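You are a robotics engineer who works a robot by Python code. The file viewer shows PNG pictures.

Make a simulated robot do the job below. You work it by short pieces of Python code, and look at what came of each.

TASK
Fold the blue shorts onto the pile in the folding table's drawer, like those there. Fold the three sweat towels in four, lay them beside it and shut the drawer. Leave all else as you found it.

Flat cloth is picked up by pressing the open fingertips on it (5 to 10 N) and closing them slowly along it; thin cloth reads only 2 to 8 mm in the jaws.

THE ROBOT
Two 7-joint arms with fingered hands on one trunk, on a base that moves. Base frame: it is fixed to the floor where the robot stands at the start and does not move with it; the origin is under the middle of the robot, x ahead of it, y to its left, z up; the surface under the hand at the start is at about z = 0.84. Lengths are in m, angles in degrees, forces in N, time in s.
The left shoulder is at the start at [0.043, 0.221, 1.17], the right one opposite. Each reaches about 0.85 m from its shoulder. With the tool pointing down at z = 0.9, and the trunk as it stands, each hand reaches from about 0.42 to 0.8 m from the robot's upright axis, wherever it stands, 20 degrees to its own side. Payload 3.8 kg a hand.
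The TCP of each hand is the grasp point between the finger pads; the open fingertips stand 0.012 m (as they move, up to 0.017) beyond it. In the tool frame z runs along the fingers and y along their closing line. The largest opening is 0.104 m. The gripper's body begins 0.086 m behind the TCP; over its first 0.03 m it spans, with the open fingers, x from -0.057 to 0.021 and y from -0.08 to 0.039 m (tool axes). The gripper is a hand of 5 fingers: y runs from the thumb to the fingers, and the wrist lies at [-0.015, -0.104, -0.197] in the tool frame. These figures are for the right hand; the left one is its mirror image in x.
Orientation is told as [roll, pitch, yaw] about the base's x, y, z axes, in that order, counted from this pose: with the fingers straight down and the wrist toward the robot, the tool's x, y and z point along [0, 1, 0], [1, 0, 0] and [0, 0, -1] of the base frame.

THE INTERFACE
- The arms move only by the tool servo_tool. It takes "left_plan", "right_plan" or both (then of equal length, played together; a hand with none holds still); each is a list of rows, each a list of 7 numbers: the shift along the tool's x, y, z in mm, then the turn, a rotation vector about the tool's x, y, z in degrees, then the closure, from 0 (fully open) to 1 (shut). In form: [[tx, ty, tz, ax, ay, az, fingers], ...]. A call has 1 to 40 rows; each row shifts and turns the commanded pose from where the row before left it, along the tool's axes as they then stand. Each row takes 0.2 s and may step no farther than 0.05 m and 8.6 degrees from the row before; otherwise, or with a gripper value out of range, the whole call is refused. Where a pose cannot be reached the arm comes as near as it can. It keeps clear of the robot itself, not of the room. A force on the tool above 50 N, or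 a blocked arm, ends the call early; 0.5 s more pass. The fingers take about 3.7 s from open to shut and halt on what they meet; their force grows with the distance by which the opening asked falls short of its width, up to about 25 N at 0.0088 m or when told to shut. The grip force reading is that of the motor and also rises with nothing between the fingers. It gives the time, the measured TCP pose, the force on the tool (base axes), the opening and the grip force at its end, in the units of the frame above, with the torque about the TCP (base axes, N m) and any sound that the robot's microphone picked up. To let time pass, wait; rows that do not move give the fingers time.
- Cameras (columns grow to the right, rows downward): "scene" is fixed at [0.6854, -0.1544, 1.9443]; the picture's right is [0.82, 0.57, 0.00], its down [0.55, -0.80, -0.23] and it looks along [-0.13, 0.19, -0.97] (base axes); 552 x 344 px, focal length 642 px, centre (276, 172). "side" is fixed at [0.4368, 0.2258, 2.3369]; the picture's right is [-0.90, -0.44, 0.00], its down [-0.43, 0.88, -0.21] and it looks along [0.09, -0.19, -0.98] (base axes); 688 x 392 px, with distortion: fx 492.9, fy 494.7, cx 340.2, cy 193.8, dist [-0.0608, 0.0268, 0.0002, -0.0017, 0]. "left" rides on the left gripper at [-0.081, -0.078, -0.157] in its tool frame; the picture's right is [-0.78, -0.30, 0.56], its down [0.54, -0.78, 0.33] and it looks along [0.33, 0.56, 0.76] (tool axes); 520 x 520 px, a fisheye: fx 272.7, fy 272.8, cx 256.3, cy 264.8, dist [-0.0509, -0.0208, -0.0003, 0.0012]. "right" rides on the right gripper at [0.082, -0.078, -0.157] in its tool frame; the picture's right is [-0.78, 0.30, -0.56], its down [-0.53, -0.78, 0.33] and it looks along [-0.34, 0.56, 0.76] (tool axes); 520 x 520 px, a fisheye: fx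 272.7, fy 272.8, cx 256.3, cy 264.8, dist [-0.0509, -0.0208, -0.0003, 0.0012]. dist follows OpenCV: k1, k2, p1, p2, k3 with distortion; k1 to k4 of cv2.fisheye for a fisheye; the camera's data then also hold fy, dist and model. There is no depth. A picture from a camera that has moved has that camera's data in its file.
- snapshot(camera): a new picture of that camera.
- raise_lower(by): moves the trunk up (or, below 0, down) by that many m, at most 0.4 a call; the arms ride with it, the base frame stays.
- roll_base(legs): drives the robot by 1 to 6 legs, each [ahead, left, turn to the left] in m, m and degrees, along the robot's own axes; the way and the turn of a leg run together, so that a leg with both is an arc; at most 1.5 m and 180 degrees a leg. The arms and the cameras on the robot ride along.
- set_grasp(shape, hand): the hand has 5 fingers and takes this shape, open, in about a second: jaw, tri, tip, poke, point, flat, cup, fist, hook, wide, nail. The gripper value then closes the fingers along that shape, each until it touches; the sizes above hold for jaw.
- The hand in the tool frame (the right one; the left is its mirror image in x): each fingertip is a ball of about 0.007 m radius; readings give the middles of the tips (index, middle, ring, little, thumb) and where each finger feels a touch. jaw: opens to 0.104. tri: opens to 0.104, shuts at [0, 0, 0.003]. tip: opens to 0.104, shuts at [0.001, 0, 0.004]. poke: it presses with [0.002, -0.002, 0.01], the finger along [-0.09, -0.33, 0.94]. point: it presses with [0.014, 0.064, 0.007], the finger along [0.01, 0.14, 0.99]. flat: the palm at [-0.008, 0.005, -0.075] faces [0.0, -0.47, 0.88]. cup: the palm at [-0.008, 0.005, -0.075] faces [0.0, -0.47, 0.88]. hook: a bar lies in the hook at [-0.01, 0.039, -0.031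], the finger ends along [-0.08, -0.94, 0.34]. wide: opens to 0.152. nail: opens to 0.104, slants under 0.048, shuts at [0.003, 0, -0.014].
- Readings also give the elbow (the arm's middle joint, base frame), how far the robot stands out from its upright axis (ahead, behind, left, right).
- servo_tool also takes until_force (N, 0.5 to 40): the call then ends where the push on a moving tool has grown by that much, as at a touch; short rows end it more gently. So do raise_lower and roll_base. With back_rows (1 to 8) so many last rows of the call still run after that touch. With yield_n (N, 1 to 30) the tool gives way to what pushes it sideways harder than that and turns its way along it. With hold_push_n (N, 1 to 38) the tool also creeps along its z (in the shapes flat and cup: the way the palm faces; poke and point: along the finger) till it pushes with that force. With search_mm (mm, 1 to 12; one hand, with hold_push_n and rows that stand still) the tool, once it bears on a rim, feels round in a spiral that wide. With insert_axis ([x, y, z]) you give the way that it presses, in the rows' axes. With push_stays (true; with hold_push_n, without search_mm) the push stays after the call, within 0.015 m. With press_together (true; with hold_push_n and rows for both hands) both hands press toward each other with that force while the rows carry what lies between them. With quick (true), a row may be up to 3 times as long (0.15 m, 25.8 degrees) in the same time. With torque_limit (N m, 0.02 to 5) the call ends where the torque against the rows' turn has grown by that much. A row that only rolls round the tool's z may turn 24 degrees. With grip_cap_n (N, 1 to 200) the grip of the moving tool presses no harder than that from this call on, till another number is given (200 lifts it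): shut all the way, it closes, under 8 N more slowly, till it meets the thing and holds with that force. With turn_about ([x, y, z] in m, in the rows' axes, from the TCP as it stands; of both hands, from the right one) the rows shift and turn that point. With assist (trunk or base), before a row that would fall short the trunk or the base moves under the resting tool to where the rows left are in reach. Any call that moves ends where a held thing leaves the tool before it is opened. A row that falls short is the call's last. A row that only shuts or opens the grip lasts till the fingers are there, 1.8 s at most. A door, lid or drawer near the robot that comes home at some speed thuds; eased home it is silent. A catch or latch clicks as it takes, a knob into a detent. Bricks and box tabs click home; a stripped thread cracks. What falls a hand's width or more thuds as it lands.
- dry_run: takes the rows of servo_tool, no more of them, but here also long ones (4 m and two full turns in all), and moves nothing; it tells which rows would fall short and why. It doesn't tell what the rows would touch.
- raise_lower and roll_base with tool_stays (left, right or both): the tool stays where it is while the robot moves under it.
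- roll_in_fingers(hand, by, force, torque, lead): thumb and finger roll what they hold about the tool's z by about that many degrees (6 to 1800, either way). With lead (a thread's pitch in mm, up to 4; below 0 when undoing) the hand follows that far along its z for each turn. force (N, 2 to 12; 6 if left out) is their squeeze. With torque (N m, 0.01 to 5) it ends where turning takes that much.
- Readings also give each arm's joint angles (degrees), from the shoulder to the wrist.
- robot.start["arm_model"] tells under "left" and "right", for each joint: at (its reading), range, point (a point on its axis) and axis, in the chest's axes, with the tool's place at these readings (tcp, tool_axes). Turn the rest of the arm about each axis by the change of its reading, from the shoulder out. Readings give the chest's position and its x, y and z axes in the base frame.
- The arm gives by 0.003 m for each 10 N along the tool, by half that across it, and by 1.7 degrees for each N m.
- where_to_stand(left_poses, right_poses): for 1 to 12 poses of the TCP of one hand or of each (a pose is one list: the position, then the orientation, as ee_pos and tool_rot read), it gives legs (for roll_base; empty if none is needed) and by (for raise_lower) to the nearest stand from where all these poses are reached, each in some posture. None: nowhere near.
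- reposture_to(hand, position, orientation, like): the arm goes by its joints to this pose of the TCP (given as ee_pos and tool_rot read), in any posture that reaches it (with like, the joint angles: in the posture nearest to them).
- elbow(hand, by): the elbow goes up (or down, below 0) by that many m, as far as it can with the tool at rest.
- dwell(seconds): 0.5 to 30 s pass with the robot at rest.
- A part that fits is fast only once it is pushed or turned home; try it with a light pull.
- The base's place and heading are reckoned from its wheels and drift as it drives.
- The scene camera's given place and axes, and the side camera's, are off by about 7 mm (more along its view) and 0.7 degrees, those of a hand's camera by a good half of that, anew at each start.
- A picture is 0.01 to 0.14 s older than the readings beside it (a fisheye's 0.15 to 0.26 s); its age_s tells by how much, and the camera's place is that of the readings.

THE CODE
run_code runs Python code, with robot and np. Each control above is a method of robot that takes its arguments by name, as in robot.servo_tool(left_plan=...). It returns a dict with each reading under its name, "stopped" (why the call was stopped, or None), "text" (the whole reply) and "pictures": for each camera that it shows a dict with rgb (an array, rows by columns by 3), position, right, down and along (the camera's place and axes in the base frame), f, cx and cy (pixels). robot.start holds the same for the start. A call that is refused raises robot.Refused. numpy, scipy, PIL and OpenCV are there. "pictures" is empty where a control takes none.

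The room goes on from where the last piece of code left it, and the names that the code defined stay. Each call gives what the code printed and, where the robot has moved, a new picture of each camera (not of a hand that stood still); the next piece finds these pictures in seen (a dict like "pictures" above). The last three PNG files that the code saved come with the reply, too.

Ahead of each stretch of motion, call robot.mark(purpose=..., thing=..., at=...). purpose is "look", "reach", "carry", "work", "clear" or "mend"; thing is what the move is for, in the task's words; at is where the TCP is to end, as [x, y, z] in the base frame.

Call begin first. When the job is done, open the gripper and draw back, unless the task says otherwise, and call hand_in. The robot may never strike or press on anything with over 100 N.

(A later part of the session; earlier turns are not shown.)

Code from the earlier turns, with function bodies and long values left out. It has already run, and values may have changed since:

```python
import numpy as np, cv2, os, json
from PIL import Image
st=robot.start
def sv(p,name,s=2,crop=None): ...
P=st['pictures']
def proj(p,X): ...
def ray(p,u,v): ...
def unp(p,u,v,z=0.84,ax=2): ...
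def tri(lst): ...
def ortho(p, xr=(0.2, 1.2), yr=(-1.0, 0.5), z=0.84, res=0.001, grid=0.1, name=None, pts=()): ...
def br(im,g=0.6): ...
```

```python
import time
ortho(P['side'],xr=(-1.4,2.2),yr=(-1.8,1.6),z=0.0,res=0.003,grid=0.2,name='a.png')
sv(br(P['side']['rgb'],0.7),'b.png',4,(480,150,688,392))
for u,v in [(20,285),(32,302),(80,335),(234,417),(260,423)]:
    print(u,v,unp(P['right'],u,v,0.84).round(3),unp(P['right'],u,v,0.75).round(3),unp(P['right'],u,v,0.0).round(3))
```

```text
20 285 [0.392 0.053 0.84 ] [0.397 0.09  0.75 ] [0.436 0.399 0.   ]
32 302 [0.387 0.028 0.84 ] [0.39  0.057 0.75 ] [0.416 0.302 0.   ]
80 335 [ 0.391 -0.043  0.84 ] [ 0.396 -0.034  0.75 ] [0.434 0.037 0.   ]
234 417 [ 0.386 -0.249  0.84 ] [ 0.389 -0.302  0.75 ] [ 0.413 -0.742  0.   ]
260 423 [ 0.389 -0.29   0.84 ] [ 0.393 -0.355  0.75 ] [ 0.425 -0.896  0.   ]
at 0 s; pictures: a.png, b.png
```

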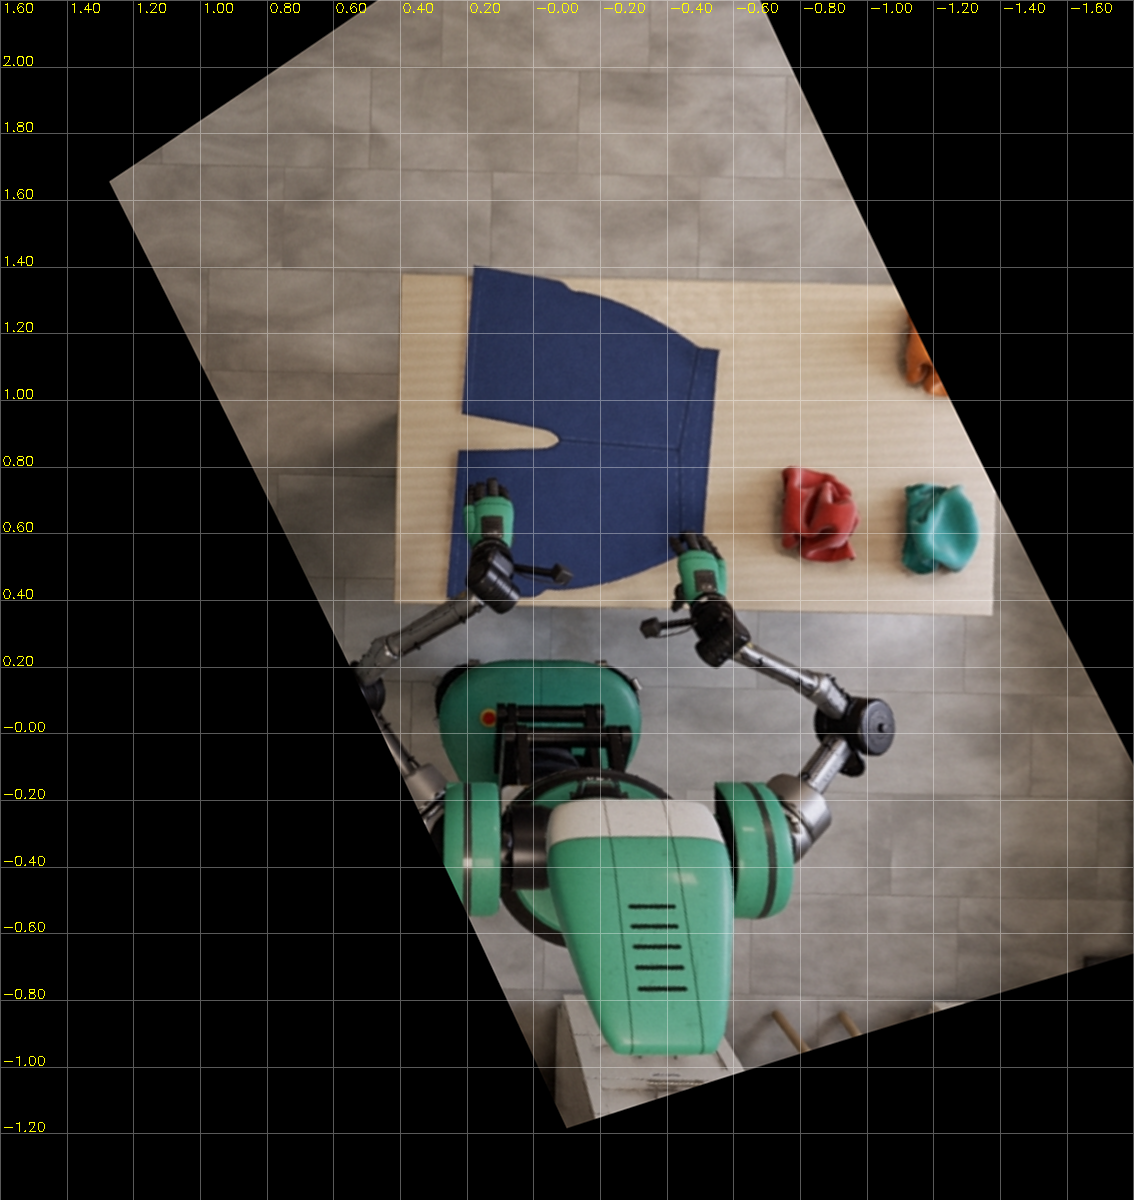

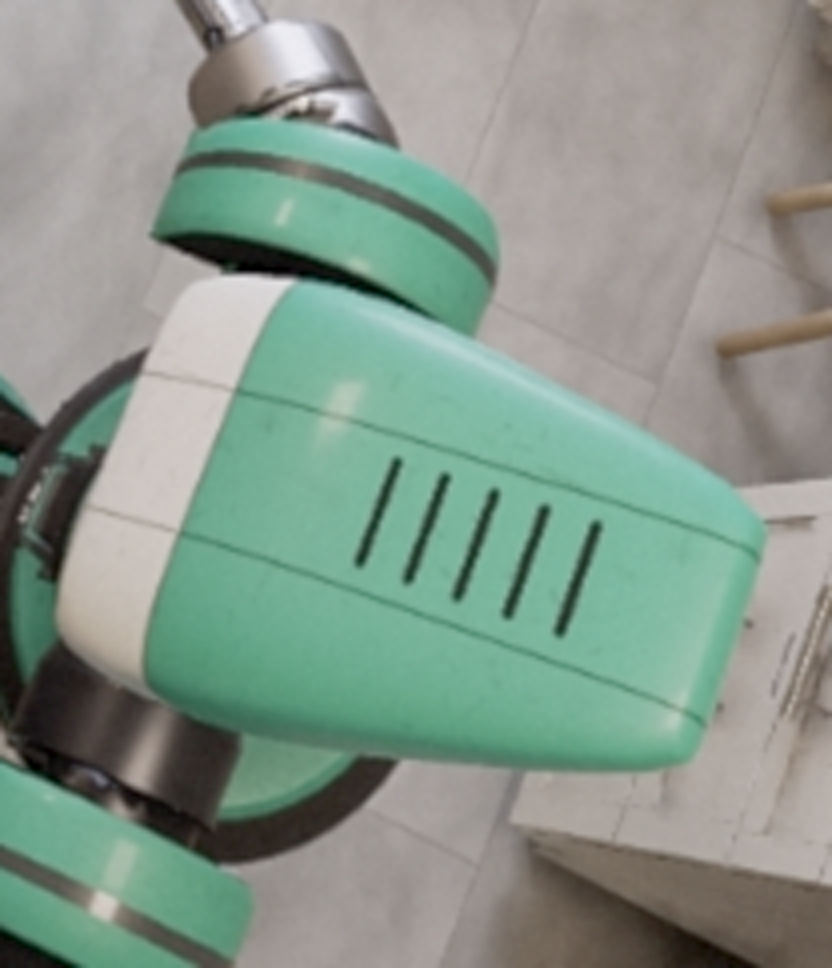

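```python
def show(r,keys=None):
    for h in ('left','right'):
        print(h,'pos',np.round(r[h+'_ee_pos'],4).tolist(),'rot',r[h+'_tool_rot'],'F',r[h+'_ft_force'],'w',r[h+'_width'],'g',r[h+'_gripper_force'],'q',r[h+'_joint angles'],'el',r[h+'_elbow'])
    print('t',r['t'],'base',r['robot x, y, heading'],'chest',r['chest position'],'trunk',r['trunk travel left (down, up)'],'out',r['stands out'],'STOP',r['stopped'])
robot.mark(purpose='reach',thing="folding table's drawer",at=[0.175,-0.152,0.986])
R=robot.roll_base(legs=[[-0.28,0,0]])
print(R['text'])
```

```text
t: 2.4
left_ee_pos: [0.2455, 0.1642, 1.036]
left_tool_rot: [0.4, 0.2, 0.2]
left_ft_force: [-0.2, -0.1, 0.3]
left_wrist_torque: [0.01, 0.0, 0.01]
left_width: 0.1037
left_gripper_force: 0.0
left_shape: jaw
left_fingertips: [[-0.0057, 0.0575, 0.0026], [0.0104, 0.0596, 0.0036], [0.0269, 0.0604, -0.0005], [0.0433, 0.0569, -0.0188], [0.0004, -0.0592, 0.002]]
left_joint angles: [65.8, 42.2, -42.7, 112.8, 45.8, -98.1, 46.8]
left_elbow: [-0.035, 0.402, 1.0711]
right_ee_pos: [0.1674, -0.1517, 0.9867]
right_tool_rot: [0.0, -0.2, 0.2]
right_ft_force: [0.0, 0.1, -0.3]
right_wrist_torque: [-0.01, -0.03, -0.01]
right_width: 0.1037
right_gripper_force: 0.0
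right_shape: jaw
right_fingertips: [[0.0059, 0.0584, 0.0032], [-0.0104, 0.0589, 0.0044], [-0.0277, 0.0583, -0.0004], [-0.0432, 0.0567, -0.0184], [0.0004, -0.0586, 0.0024]]
right_joint angles: [53.8, 49.8, -42.5, 131.3, 42.7, -97.5, 56.9]
right_elbow: [-0.079, -0.4311, 1.0479]
trunk travel left (down, up): [-0.247, 0.21]
robot x, y, heading: [-0.288, 0.0014, -0.1]
stands out: [0.61, 0.35, 0.48, 0.5]
chest position: [-0.2838, -0.0004, 1.1748]
chest axes: [[0.9933, 0.0006, -0.1152], [-0.0006, 1.0, 0.0], [0.1152, 0.0001, 0.9933]]
at 2 s; pictures: scene, right, left, side
```

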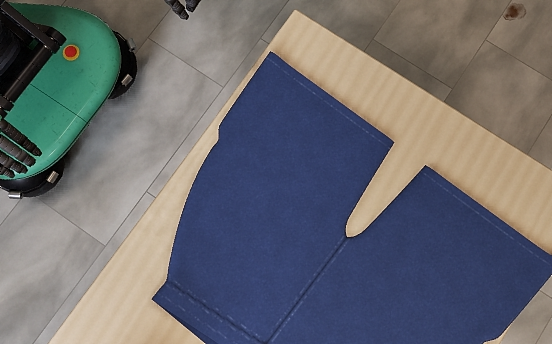

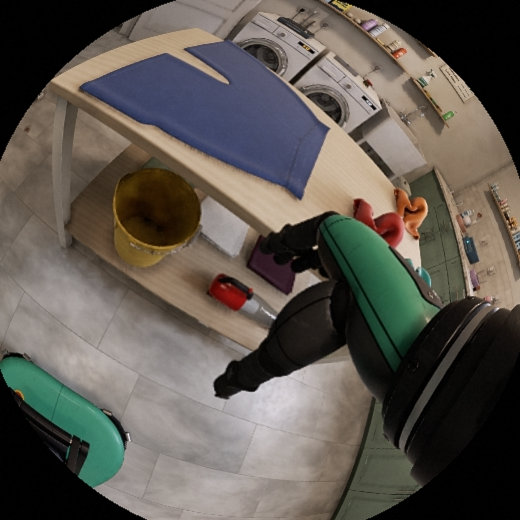

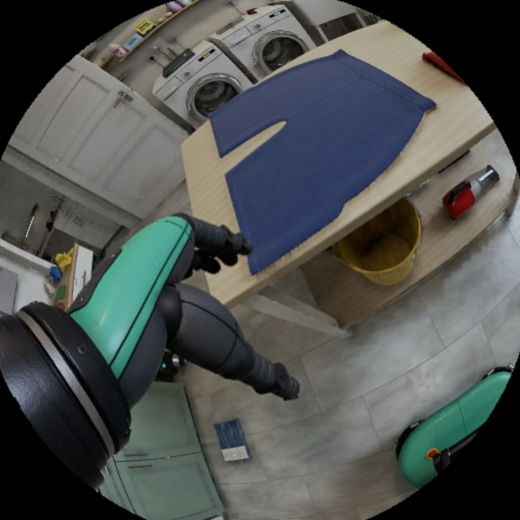

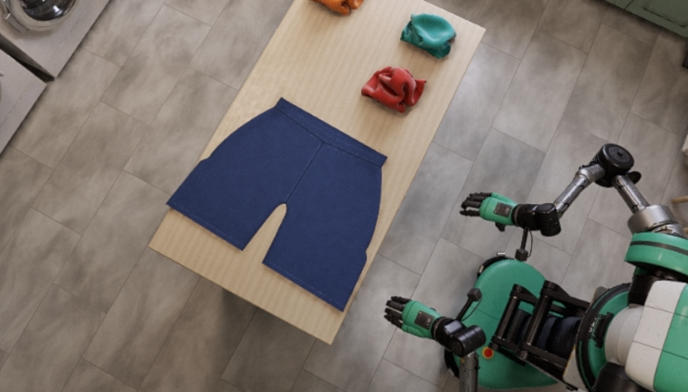

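```python
S1=dict(seen)
sv(br(seen['right']['rgb'],0.7),'a.png',3.5,(20,20,450,400))
sv(br(seen['left']['rgb'],0.6),'b.png',5,(300,30,520,300))
def orthoX(p,x=0.39,yr=(-1.0,0.5),zr=(0.0,1.0),res=0.001,grid=0.1,name=None,g=0.7):
    zs=np.arange(zr[1],zr[0],-res); ys=np.arange(yr[1],yr[0],-res)
    Zg,Yg=np.meshgrid(zs,ys,indexing='ij')
    uv=proj(p,np.stack([np.full_like(Zg,x),Yg,Zg],-1)).astype(np.float32)
    im=br(cv2.remap(p['rgb'],uv[...,0],uv[...,1],cv2.INTER_CUBIC),g)
    ov=im.copy()
    for z in np.arange(np.ceil(zr[0]/grid)*grid,zr[1]+1e-6,grid):
        r=int(round((zr[1]-z)/res)); cv2.line(ov,(0,r),(im.shape[1],r),(255,255,255),1)
    for y in np.arange(np.ceil(yr[0]/grid)*grid,yr[1]+1e-6,grid):
        c=int(round((yr[1]-y)/res)); cv2.line(ov,(c,0),(c,im.shape[0]),(255,255,255),1)
    im=cv2.addWeighted(ov,0.3,im,0.7,0)
    for z in np.arange(np.ceil(zr[0]/grid)*grid,zr[1]+1e-6,grid):
        r=int(round((zr[1]-z)/res)); cv2.putText(im,'%.2f'%z,(2,r-2),0,0.45,(255,255,0),1)
    for y in np.arange(np.ceil(yr[0]/grid)*grid,yr[1]+1e-6,grid):
        c=int(round((yr[1]-y)/res)); cv2.putText(im,'%.2f'%y,(c+2,12),0,0.45,(255,255,0),1)
    if name: Image.fromarray(im).save(name)
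    return im
a=orthoX(seen['left'],zr=(0.4,0.95)); b=orthoX(seen['right'],zr=(0.4,0.95))
Image.fromarray(np.vstack([a,b])).save('c.png')
```

```text
at 2 s; pictures: a.png, b.png, c.png
```

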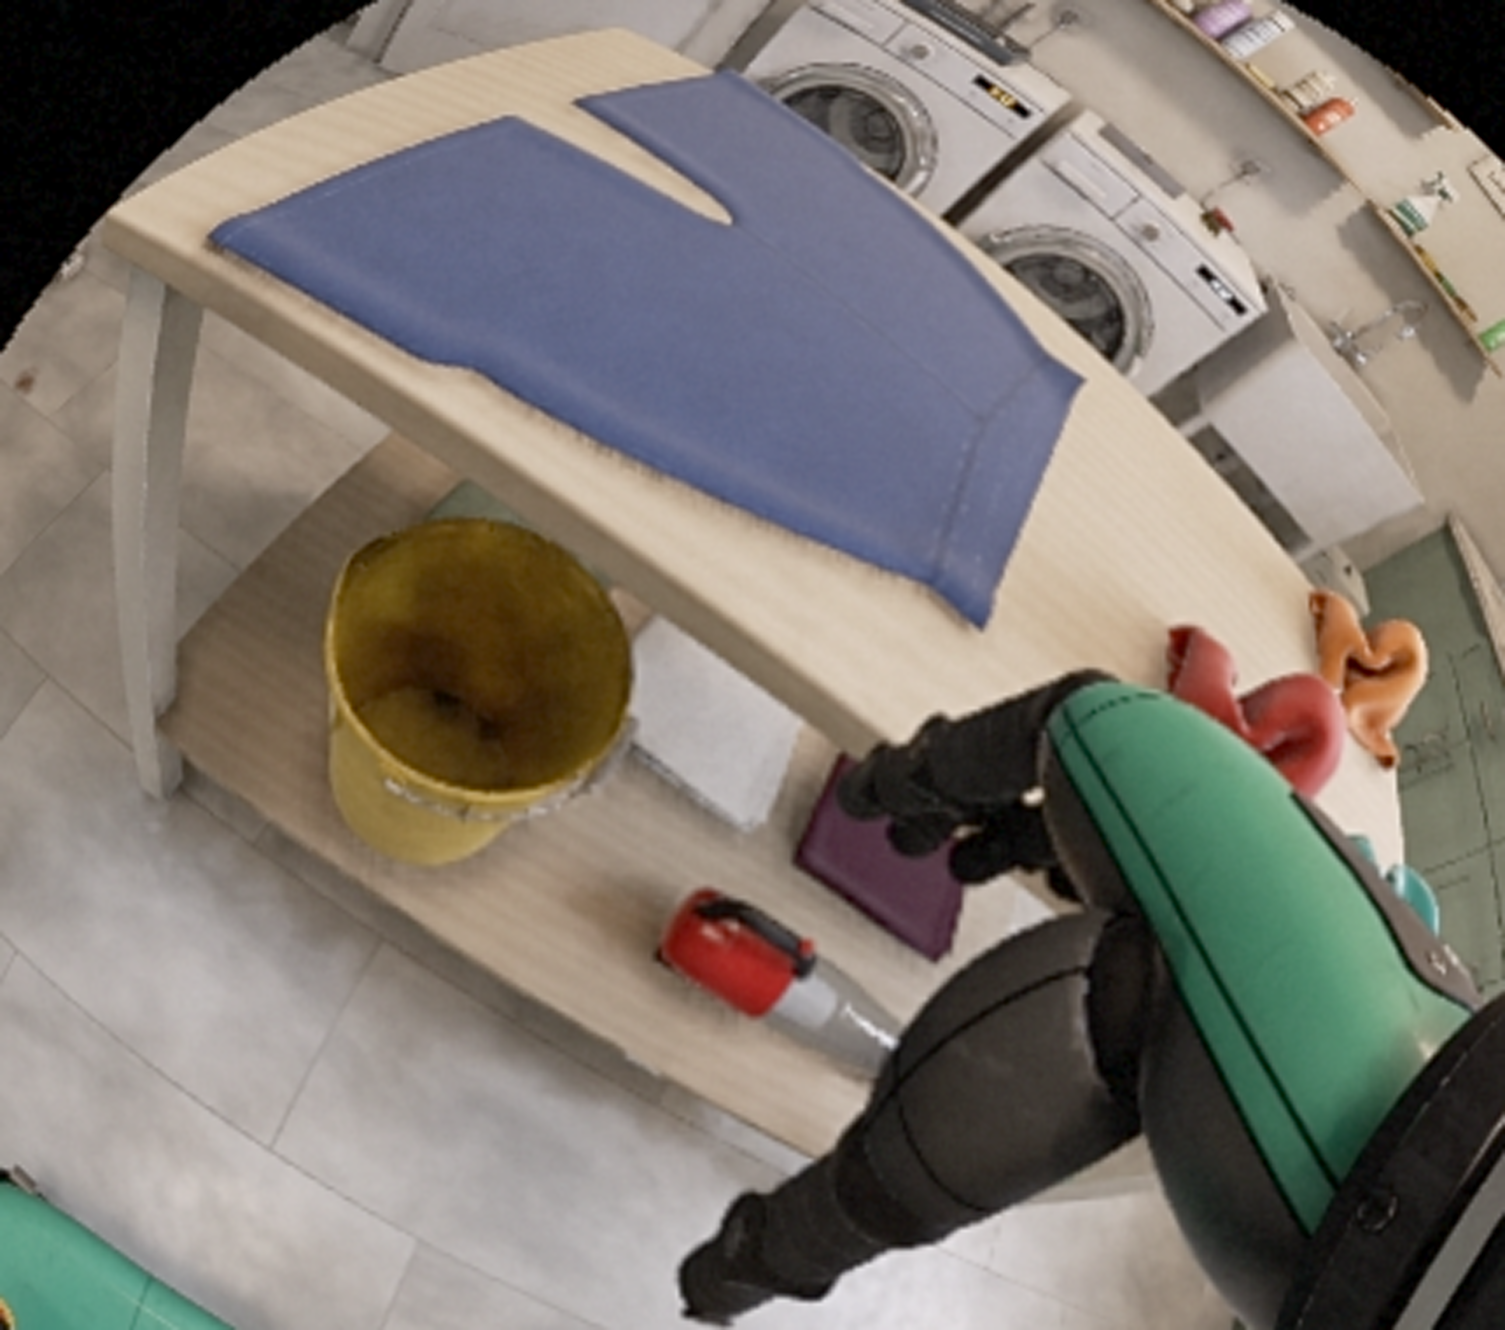

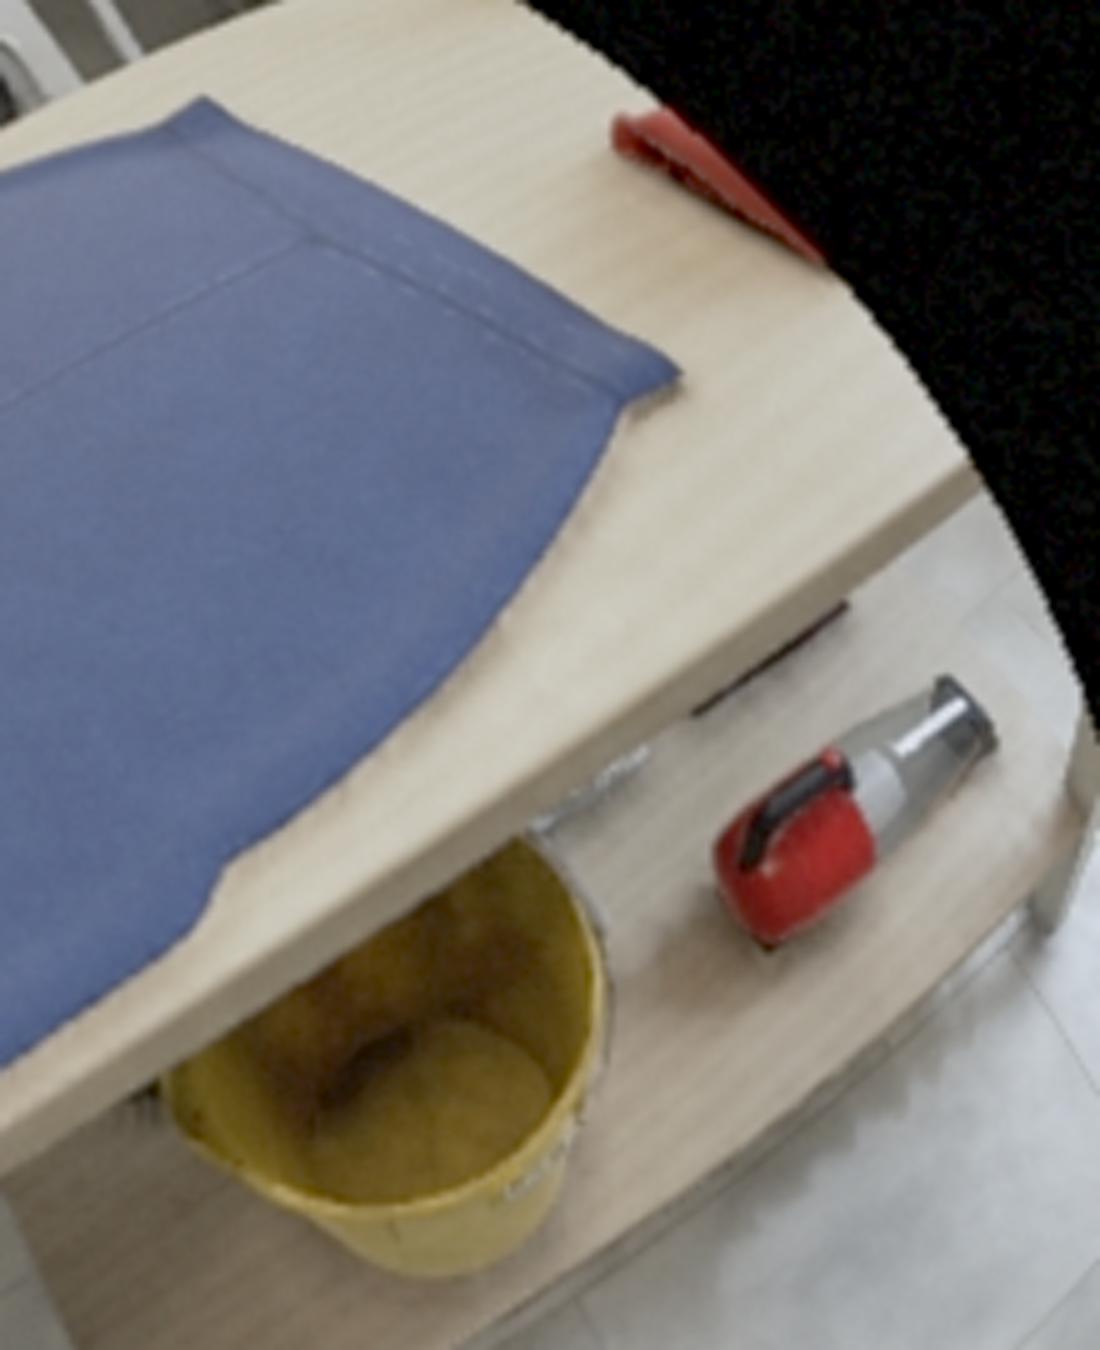

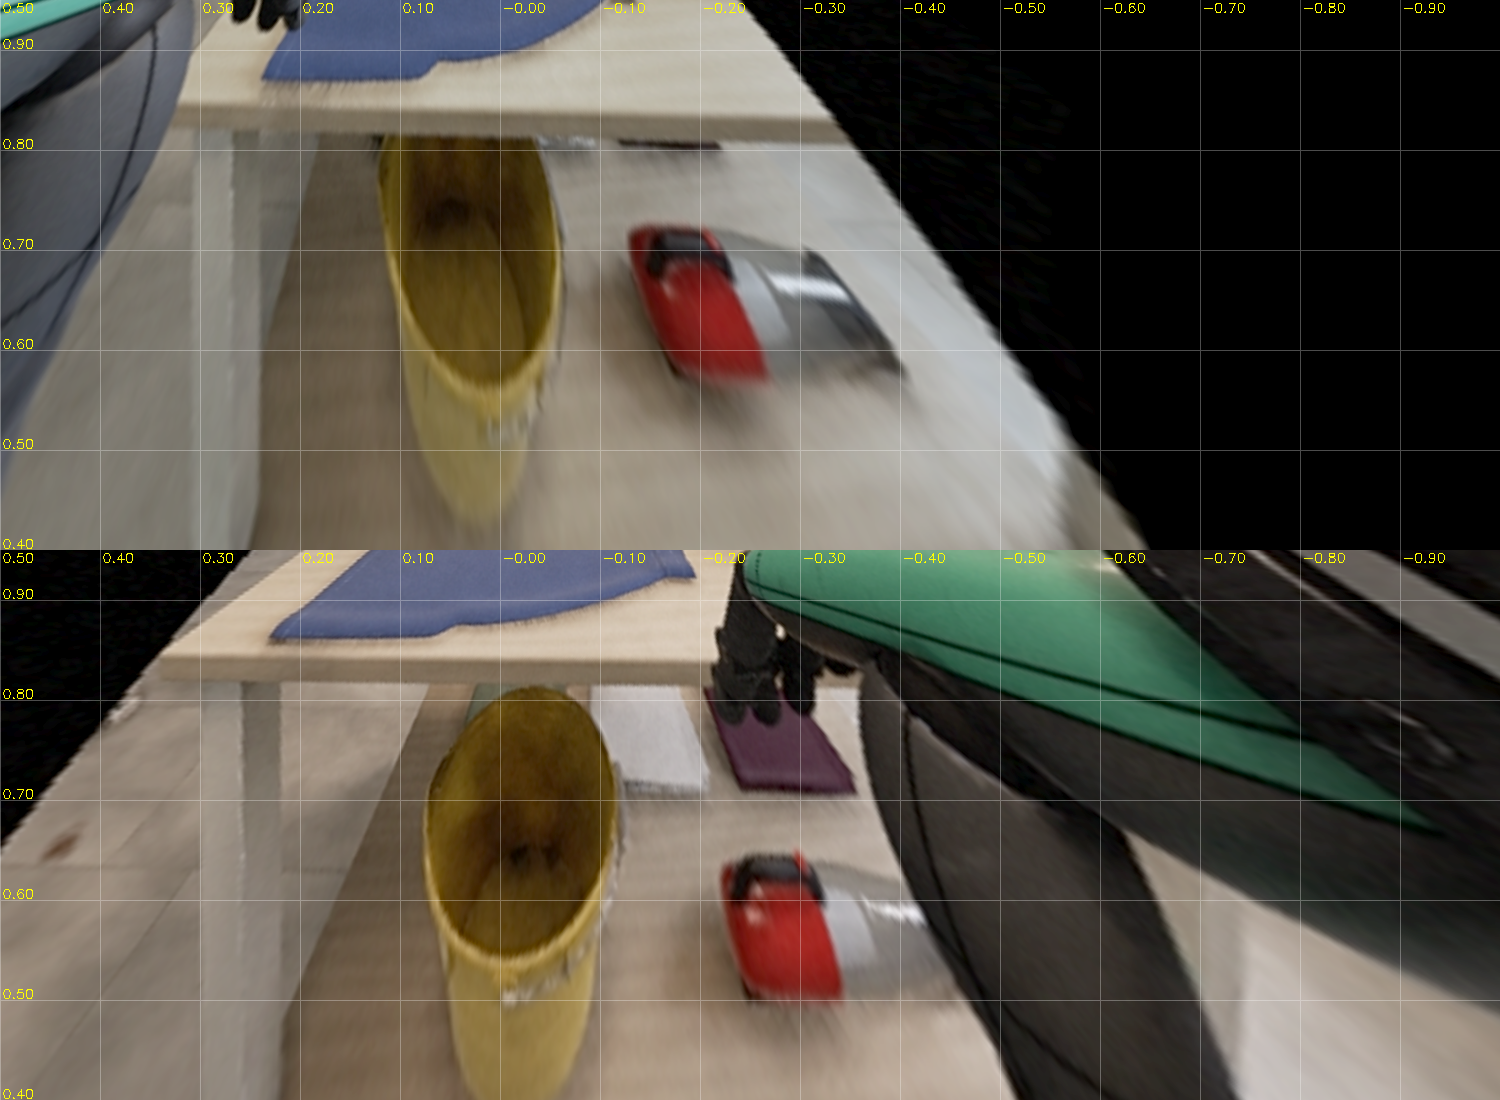

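```python
def persp(p,az,el,fov=70,size=(900,700),g=0.7,name=None):
    az=np.radians(az); el=np.radians(el)
    f=np.array([np.cos(az)*np.cos(el),np.sin(az)*np.cos(el),np.sin(el)]); r=np.array([np.sin(az),-np.cos(az),0]); d=np.cross(f,r)
    W,H=size; F=W/2/np.tan(np.radians(fov/2))
    u,v=np.meshgrid(np.arange(W)-W/2,np.arange(H)-H/2)
    D=f+u[...,None]/F*r+v[...,None]/F*d
    uv=proj(p,np.array(p['position'])+D).astype(np.float32)
    im=br(cv2.remap(p['rgb'],uv[...,0],uv[...,1],cv2.INTER_CUBIC),g)
    if name: Image.fromarray(im).save(name)
    return im
def pano(p,azr=(180,-180),elr=(30,-70),res=0.2,g=0.7):
    A,E=np.meshgrid(np.radians(np.arange(azr[0],azr[1],-res)),np.radians(np.arange(elr[0],elr[1],-res)))
    D=np.stack([np.cos(A)*np.cos(E),np.sin(A)*np.cos(E),np.sin(E)],-1)
    uv=proj(p,np.array(p['position'])+D).astype(np.float32)
    return br(cv2.remap(p['rgb'],uv[...,0],uv[...,1],cv2.INTER_CUBIC),g)
Image.fromarray(np.vstack([pano(S1['left'],(150,-60),(20,-55),0.12),pano(P['left'],(150,-60),(20,-55),0.12)])).save('a.png')
Image.fromarray(np.vstack([pano(S1['right'],(60,-150),(20,-55),0.12),pano(P['right'],(60,-150),(20,-55),0.12)])).save('b.png')
```

```text
at 2 s; pictures: a.png, b.png
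```

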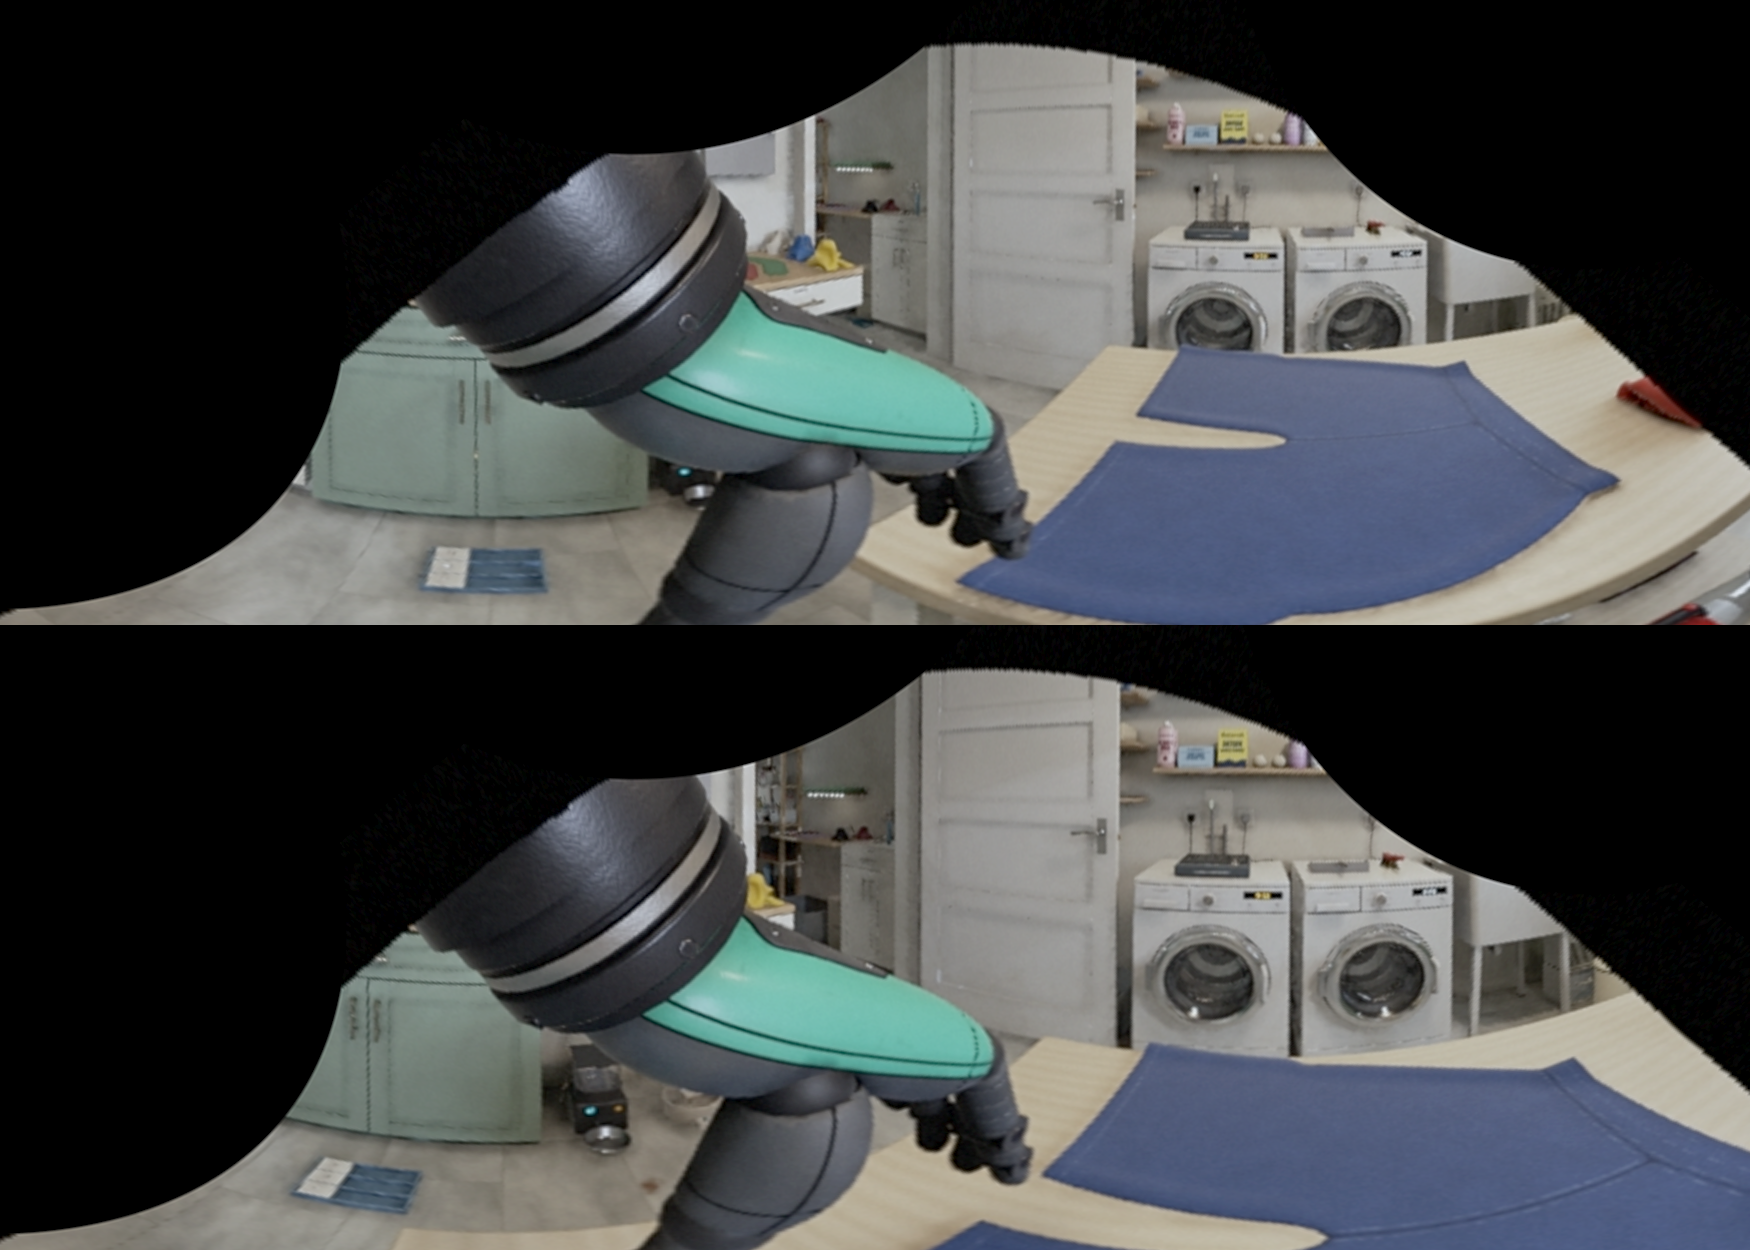

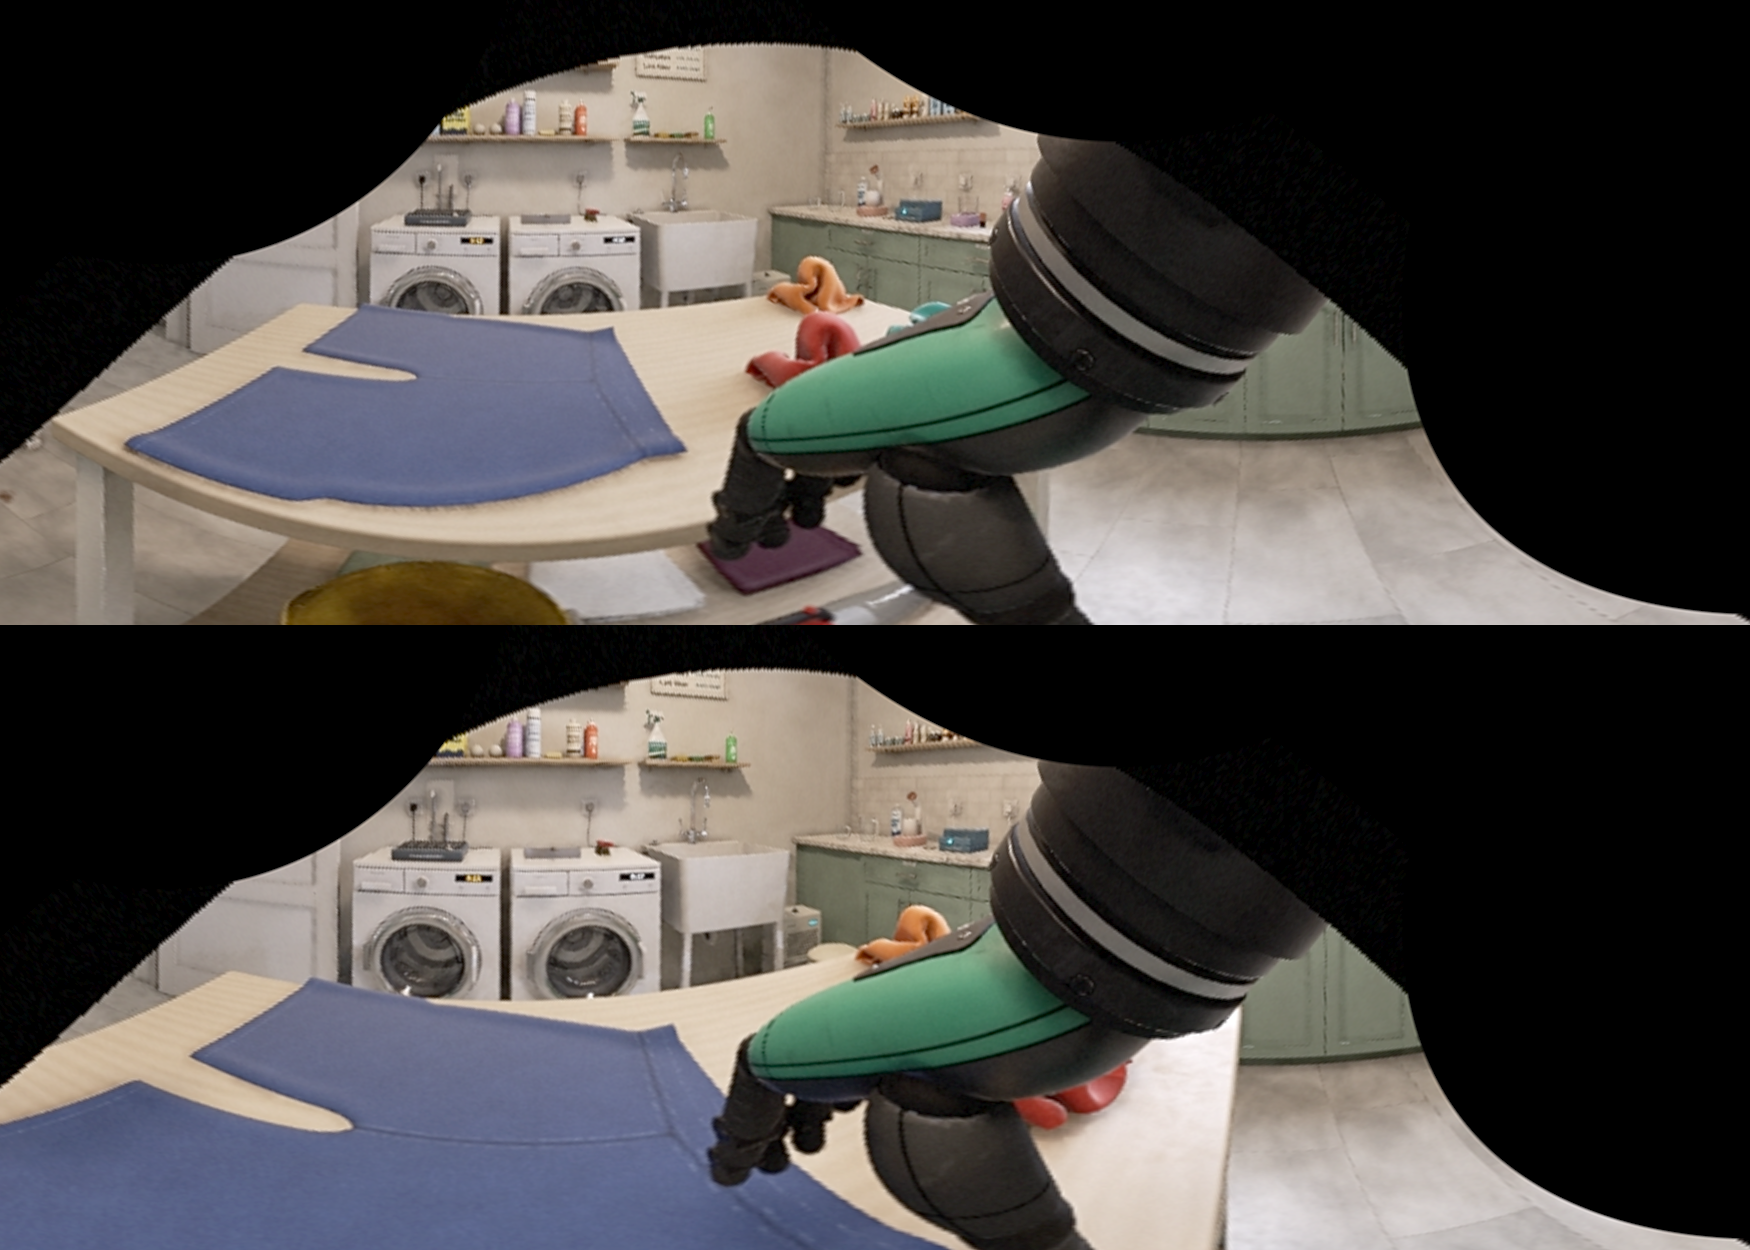

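```python
a=ortho(S1['left'],xr=(-1.0,2.4),yr=(-0.2,2.2),z=0.0,res=0.003,grid=0.2)
b=ortho(P['left'],xr=(-1.0,2.4),yr=(-0.2,2.2),z=0.0,res=0.003,grid=0.2)
Image.fromarray(br(np.hstack([a,b]),0.7)).save('a.png')
persp(S1['left'],55,-10,fov=35,size=(1000,800),name='b.png');
```

```text
at 2 s; pictures: a.png, b.png
```

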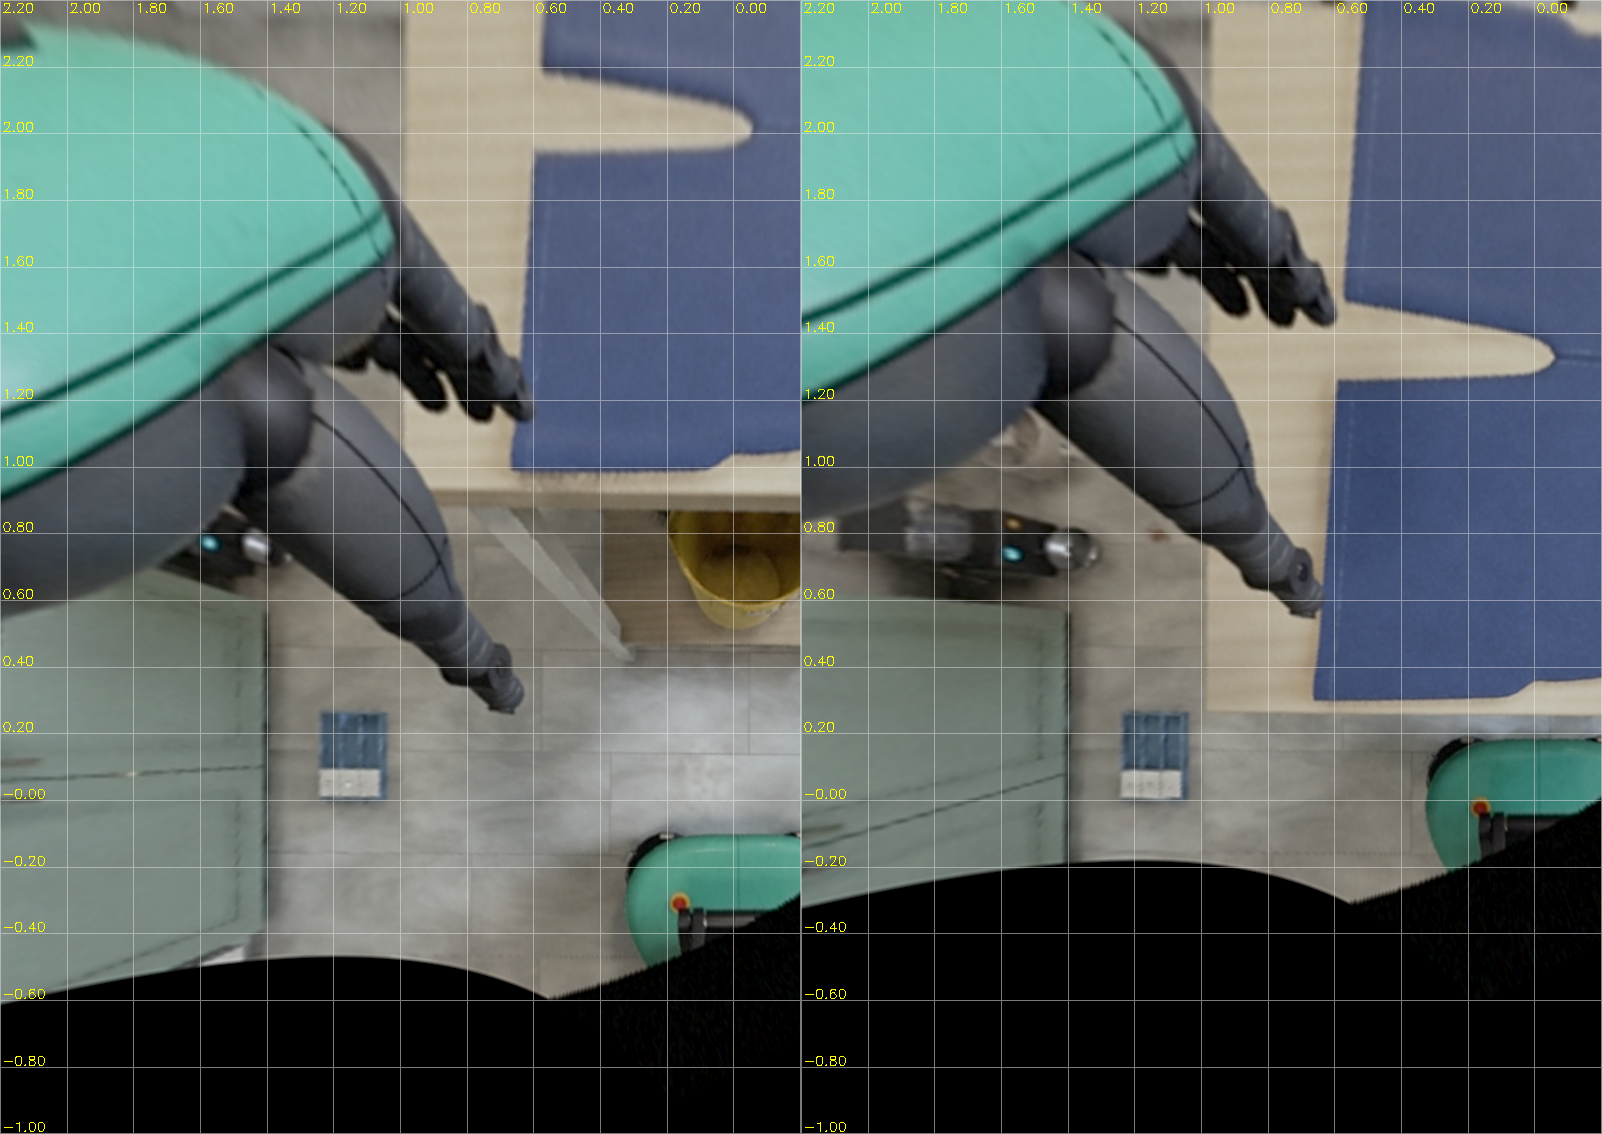

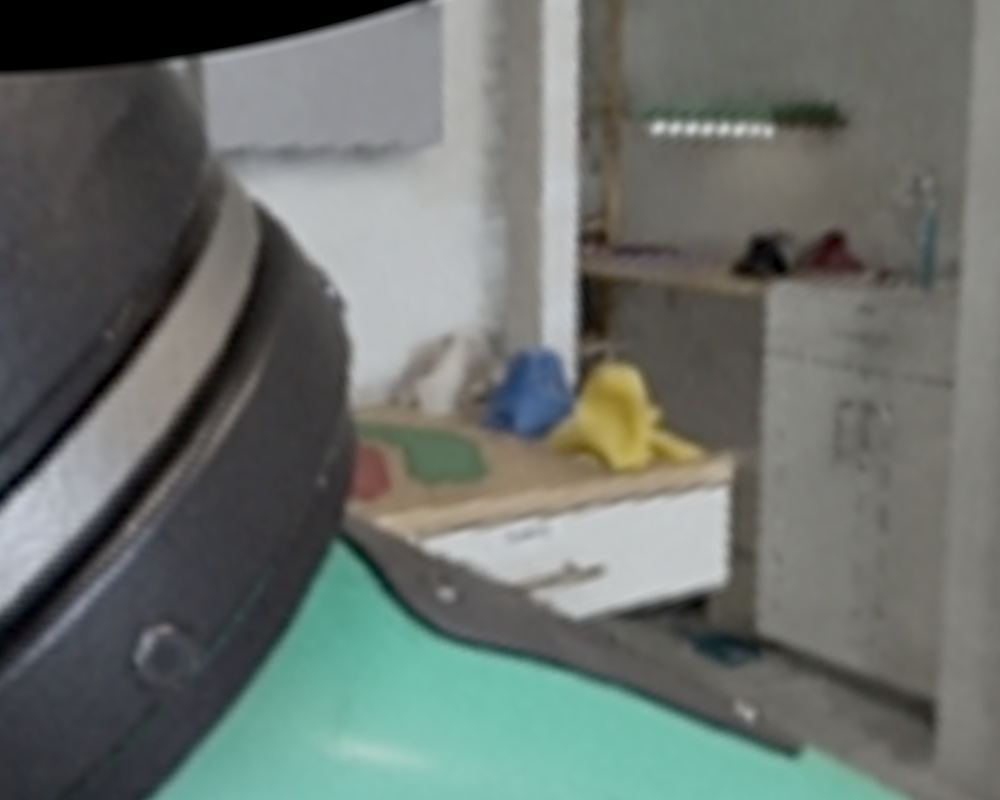

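```python
def base(r=None):
    r=r or R; return np.array(r['robot x, y, heading'],float)
def leg_to(b0,b1):
    th0=np.radians(b0[2]); d=np.array(b1[:2])-np.array(b0[:2])
    dl=np.array([[np.cos(th0),np.sin(th0)],[-np.sin(th0),np.cos(th0)]])@d
    dth=b1[2]-b0[2]; t=np.radians(dth)
    if abs(t)>1e-4:
        V=np.array([[np.sin(t)/t,-(1-np.cos(t))/t],[(1-np.cos(t))/t,np.sin(t)/t]]); dl=np.linalg.solve(V,dl)
    return [float(dl[0]),float(dl[1]),float(dth)]
def drive(*wps,**kw):
    global R
    b=base(); legs=[]
    for w in wps:
        legs.append(leg_to(b,w)); b=np.array(w,float)
    R=robot.roll_base(legs=legs,**kw); print('legs',np.round(legs,3).tolist()); show(R); return R
robot.mark(purpose='reach',thing="folding table's drawer",at=[0.42,0.51,0.986])
drive((-0.04,0.66,0));
```

```text
legs [[0.247, 0.659, 0.1]]
left pos [0.4884, 0.8477, 1.0348] rot [0.4, 0.3, 1.6] F [-0.2, 0.0, 0.0] w 0.1037 g 0.1 q [65.7, 42.2, -42.7, 112.8, 45.8, -98.1, 46.8] el [0.2008, 1.078, 1.0711]
right pos [0.4181, 0.5301, 0.9857] rot [0.0, -0.1, 1.6] F [0.0, -0.1, -0.3] w 0.1037 g 0.1 q [53.7, 49.8, -42.5, 131.3, 42.7, -97.5, 56.9] el [0.177, 0.244, 1.0479]
t 6.6 base [-0.0396, 0.6671, 1.6] chest [-0.0364, 0.6708, 1.1747] trunk [-0.247, 0.21] out [0.61, 0.36, 0.48, 0.5] STOP None
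at 7 s; pictures: scene, right, left, side
```

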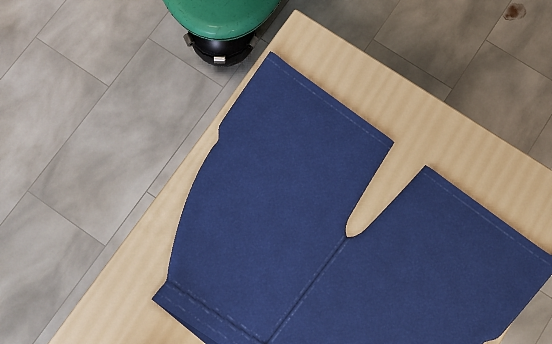

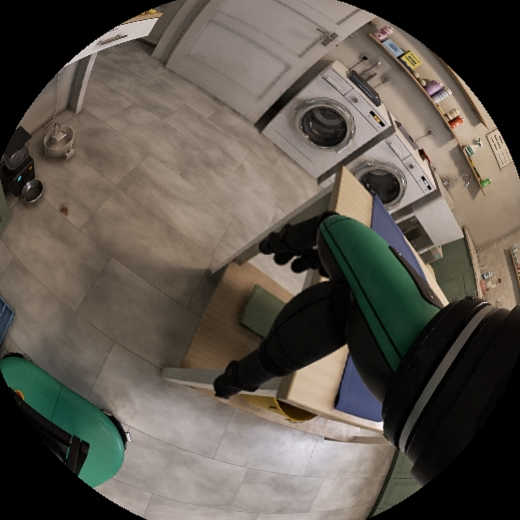

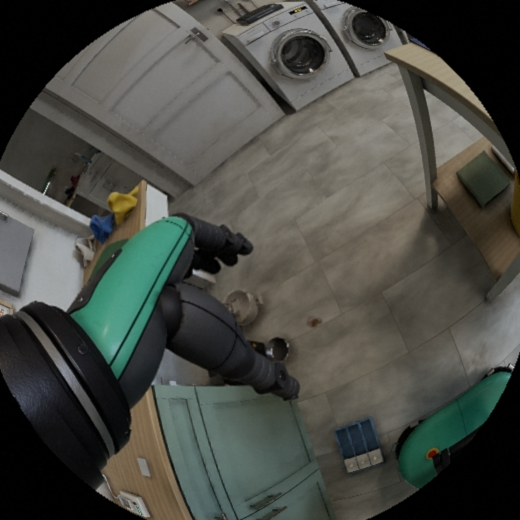

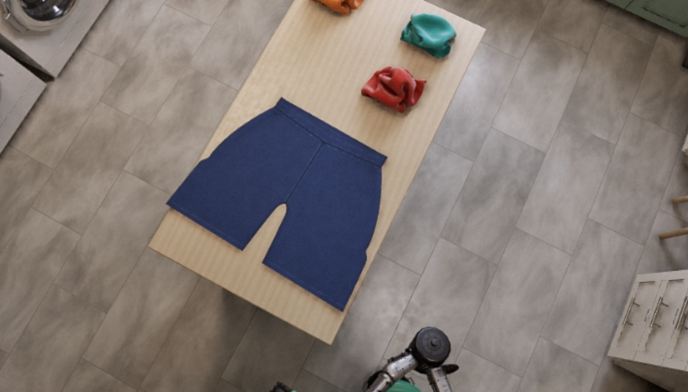

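```python
S2=dict(seen)
a=ortho(S2['left'],xr=(-0.4,2.4),yr=(-0.2,2.2),z=0.0,res=0.003,grid=0.2)
b=ortho(S2['right'],xr=(-0.4,2.4),yr=(-0.2,2.2),z=0.0,res=0.003,grid=0.2)
Image.fromarray(br(np.hstack([a,b]),0.7)).save('a.png')
def orthoY(p,y=1.30,xr=(0.3,1.7),zr=(0.0,1.2),res=0.001,grid=0.1,name=None,g=0.7):
    zs=np.arange(zr[1],zr[0],-res); xs=np.arange(xr[0],xr[1],res)
    Zg,Xg=np.meshgrid(zs,xs,indexing='ij')
    uv=proj(p,np.stack([Xg,np.full_like(Zg,y),Zg],-1)).astype(np.float32)
    im=br(cv2.remap(p['rgb'],uv[...,0],uv[...,1],cv2.INTER_CUBIC),g)
    ov=im.copy()
    for z in np.arange(np.ceil(zr[0]/grid)*grid,zr[1]+1e-6,grid):
        r=int(round((zr[1]-z)/res)); cv2.line(ov,(0,r),(im.shape[1],r),(255,255,255),1)
    for x in np.arange(np.ceil(xr[0]/grid)*grid,xr[1]+1e-6,grid):
        c=int(round((x-xr[0])/res)); cv2.line(ov,(c,0),(c,im.shape[0]),(255,255,255),1)
    im=cv2.addWeighted(ov,0.3,im,0.7,0)
    for z in np.arange(np.ceil(zr[0]/grid)*grid,zr[1]+1e-6,grid):
        r=int(round((zr[1]-z)/res)); cv2.putText(im,'%.2f'%z,(2,r-2),0,0.45,(255,0,0),1)
    for x in np.arange(np.ceil(xr[0]/grid)*grid,xr[1]+1e-6,grid):
        c=int(round((x-xr[0])/res)); cv2.putText(im,'%.2f'%x,(c+2,12),0,0.45,(255,0,0),1)
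    if name: Image.fromarray(im).save(name)
    return im
Image.fromarray(np.vstack([orthoY(S2['left'],zr=(0.5,1.1)),orthoY(S2['right'],zr=(0.5,1.1))])).save('b.png')
```

```text
at 7 s; pictures: a.png, b.png
```

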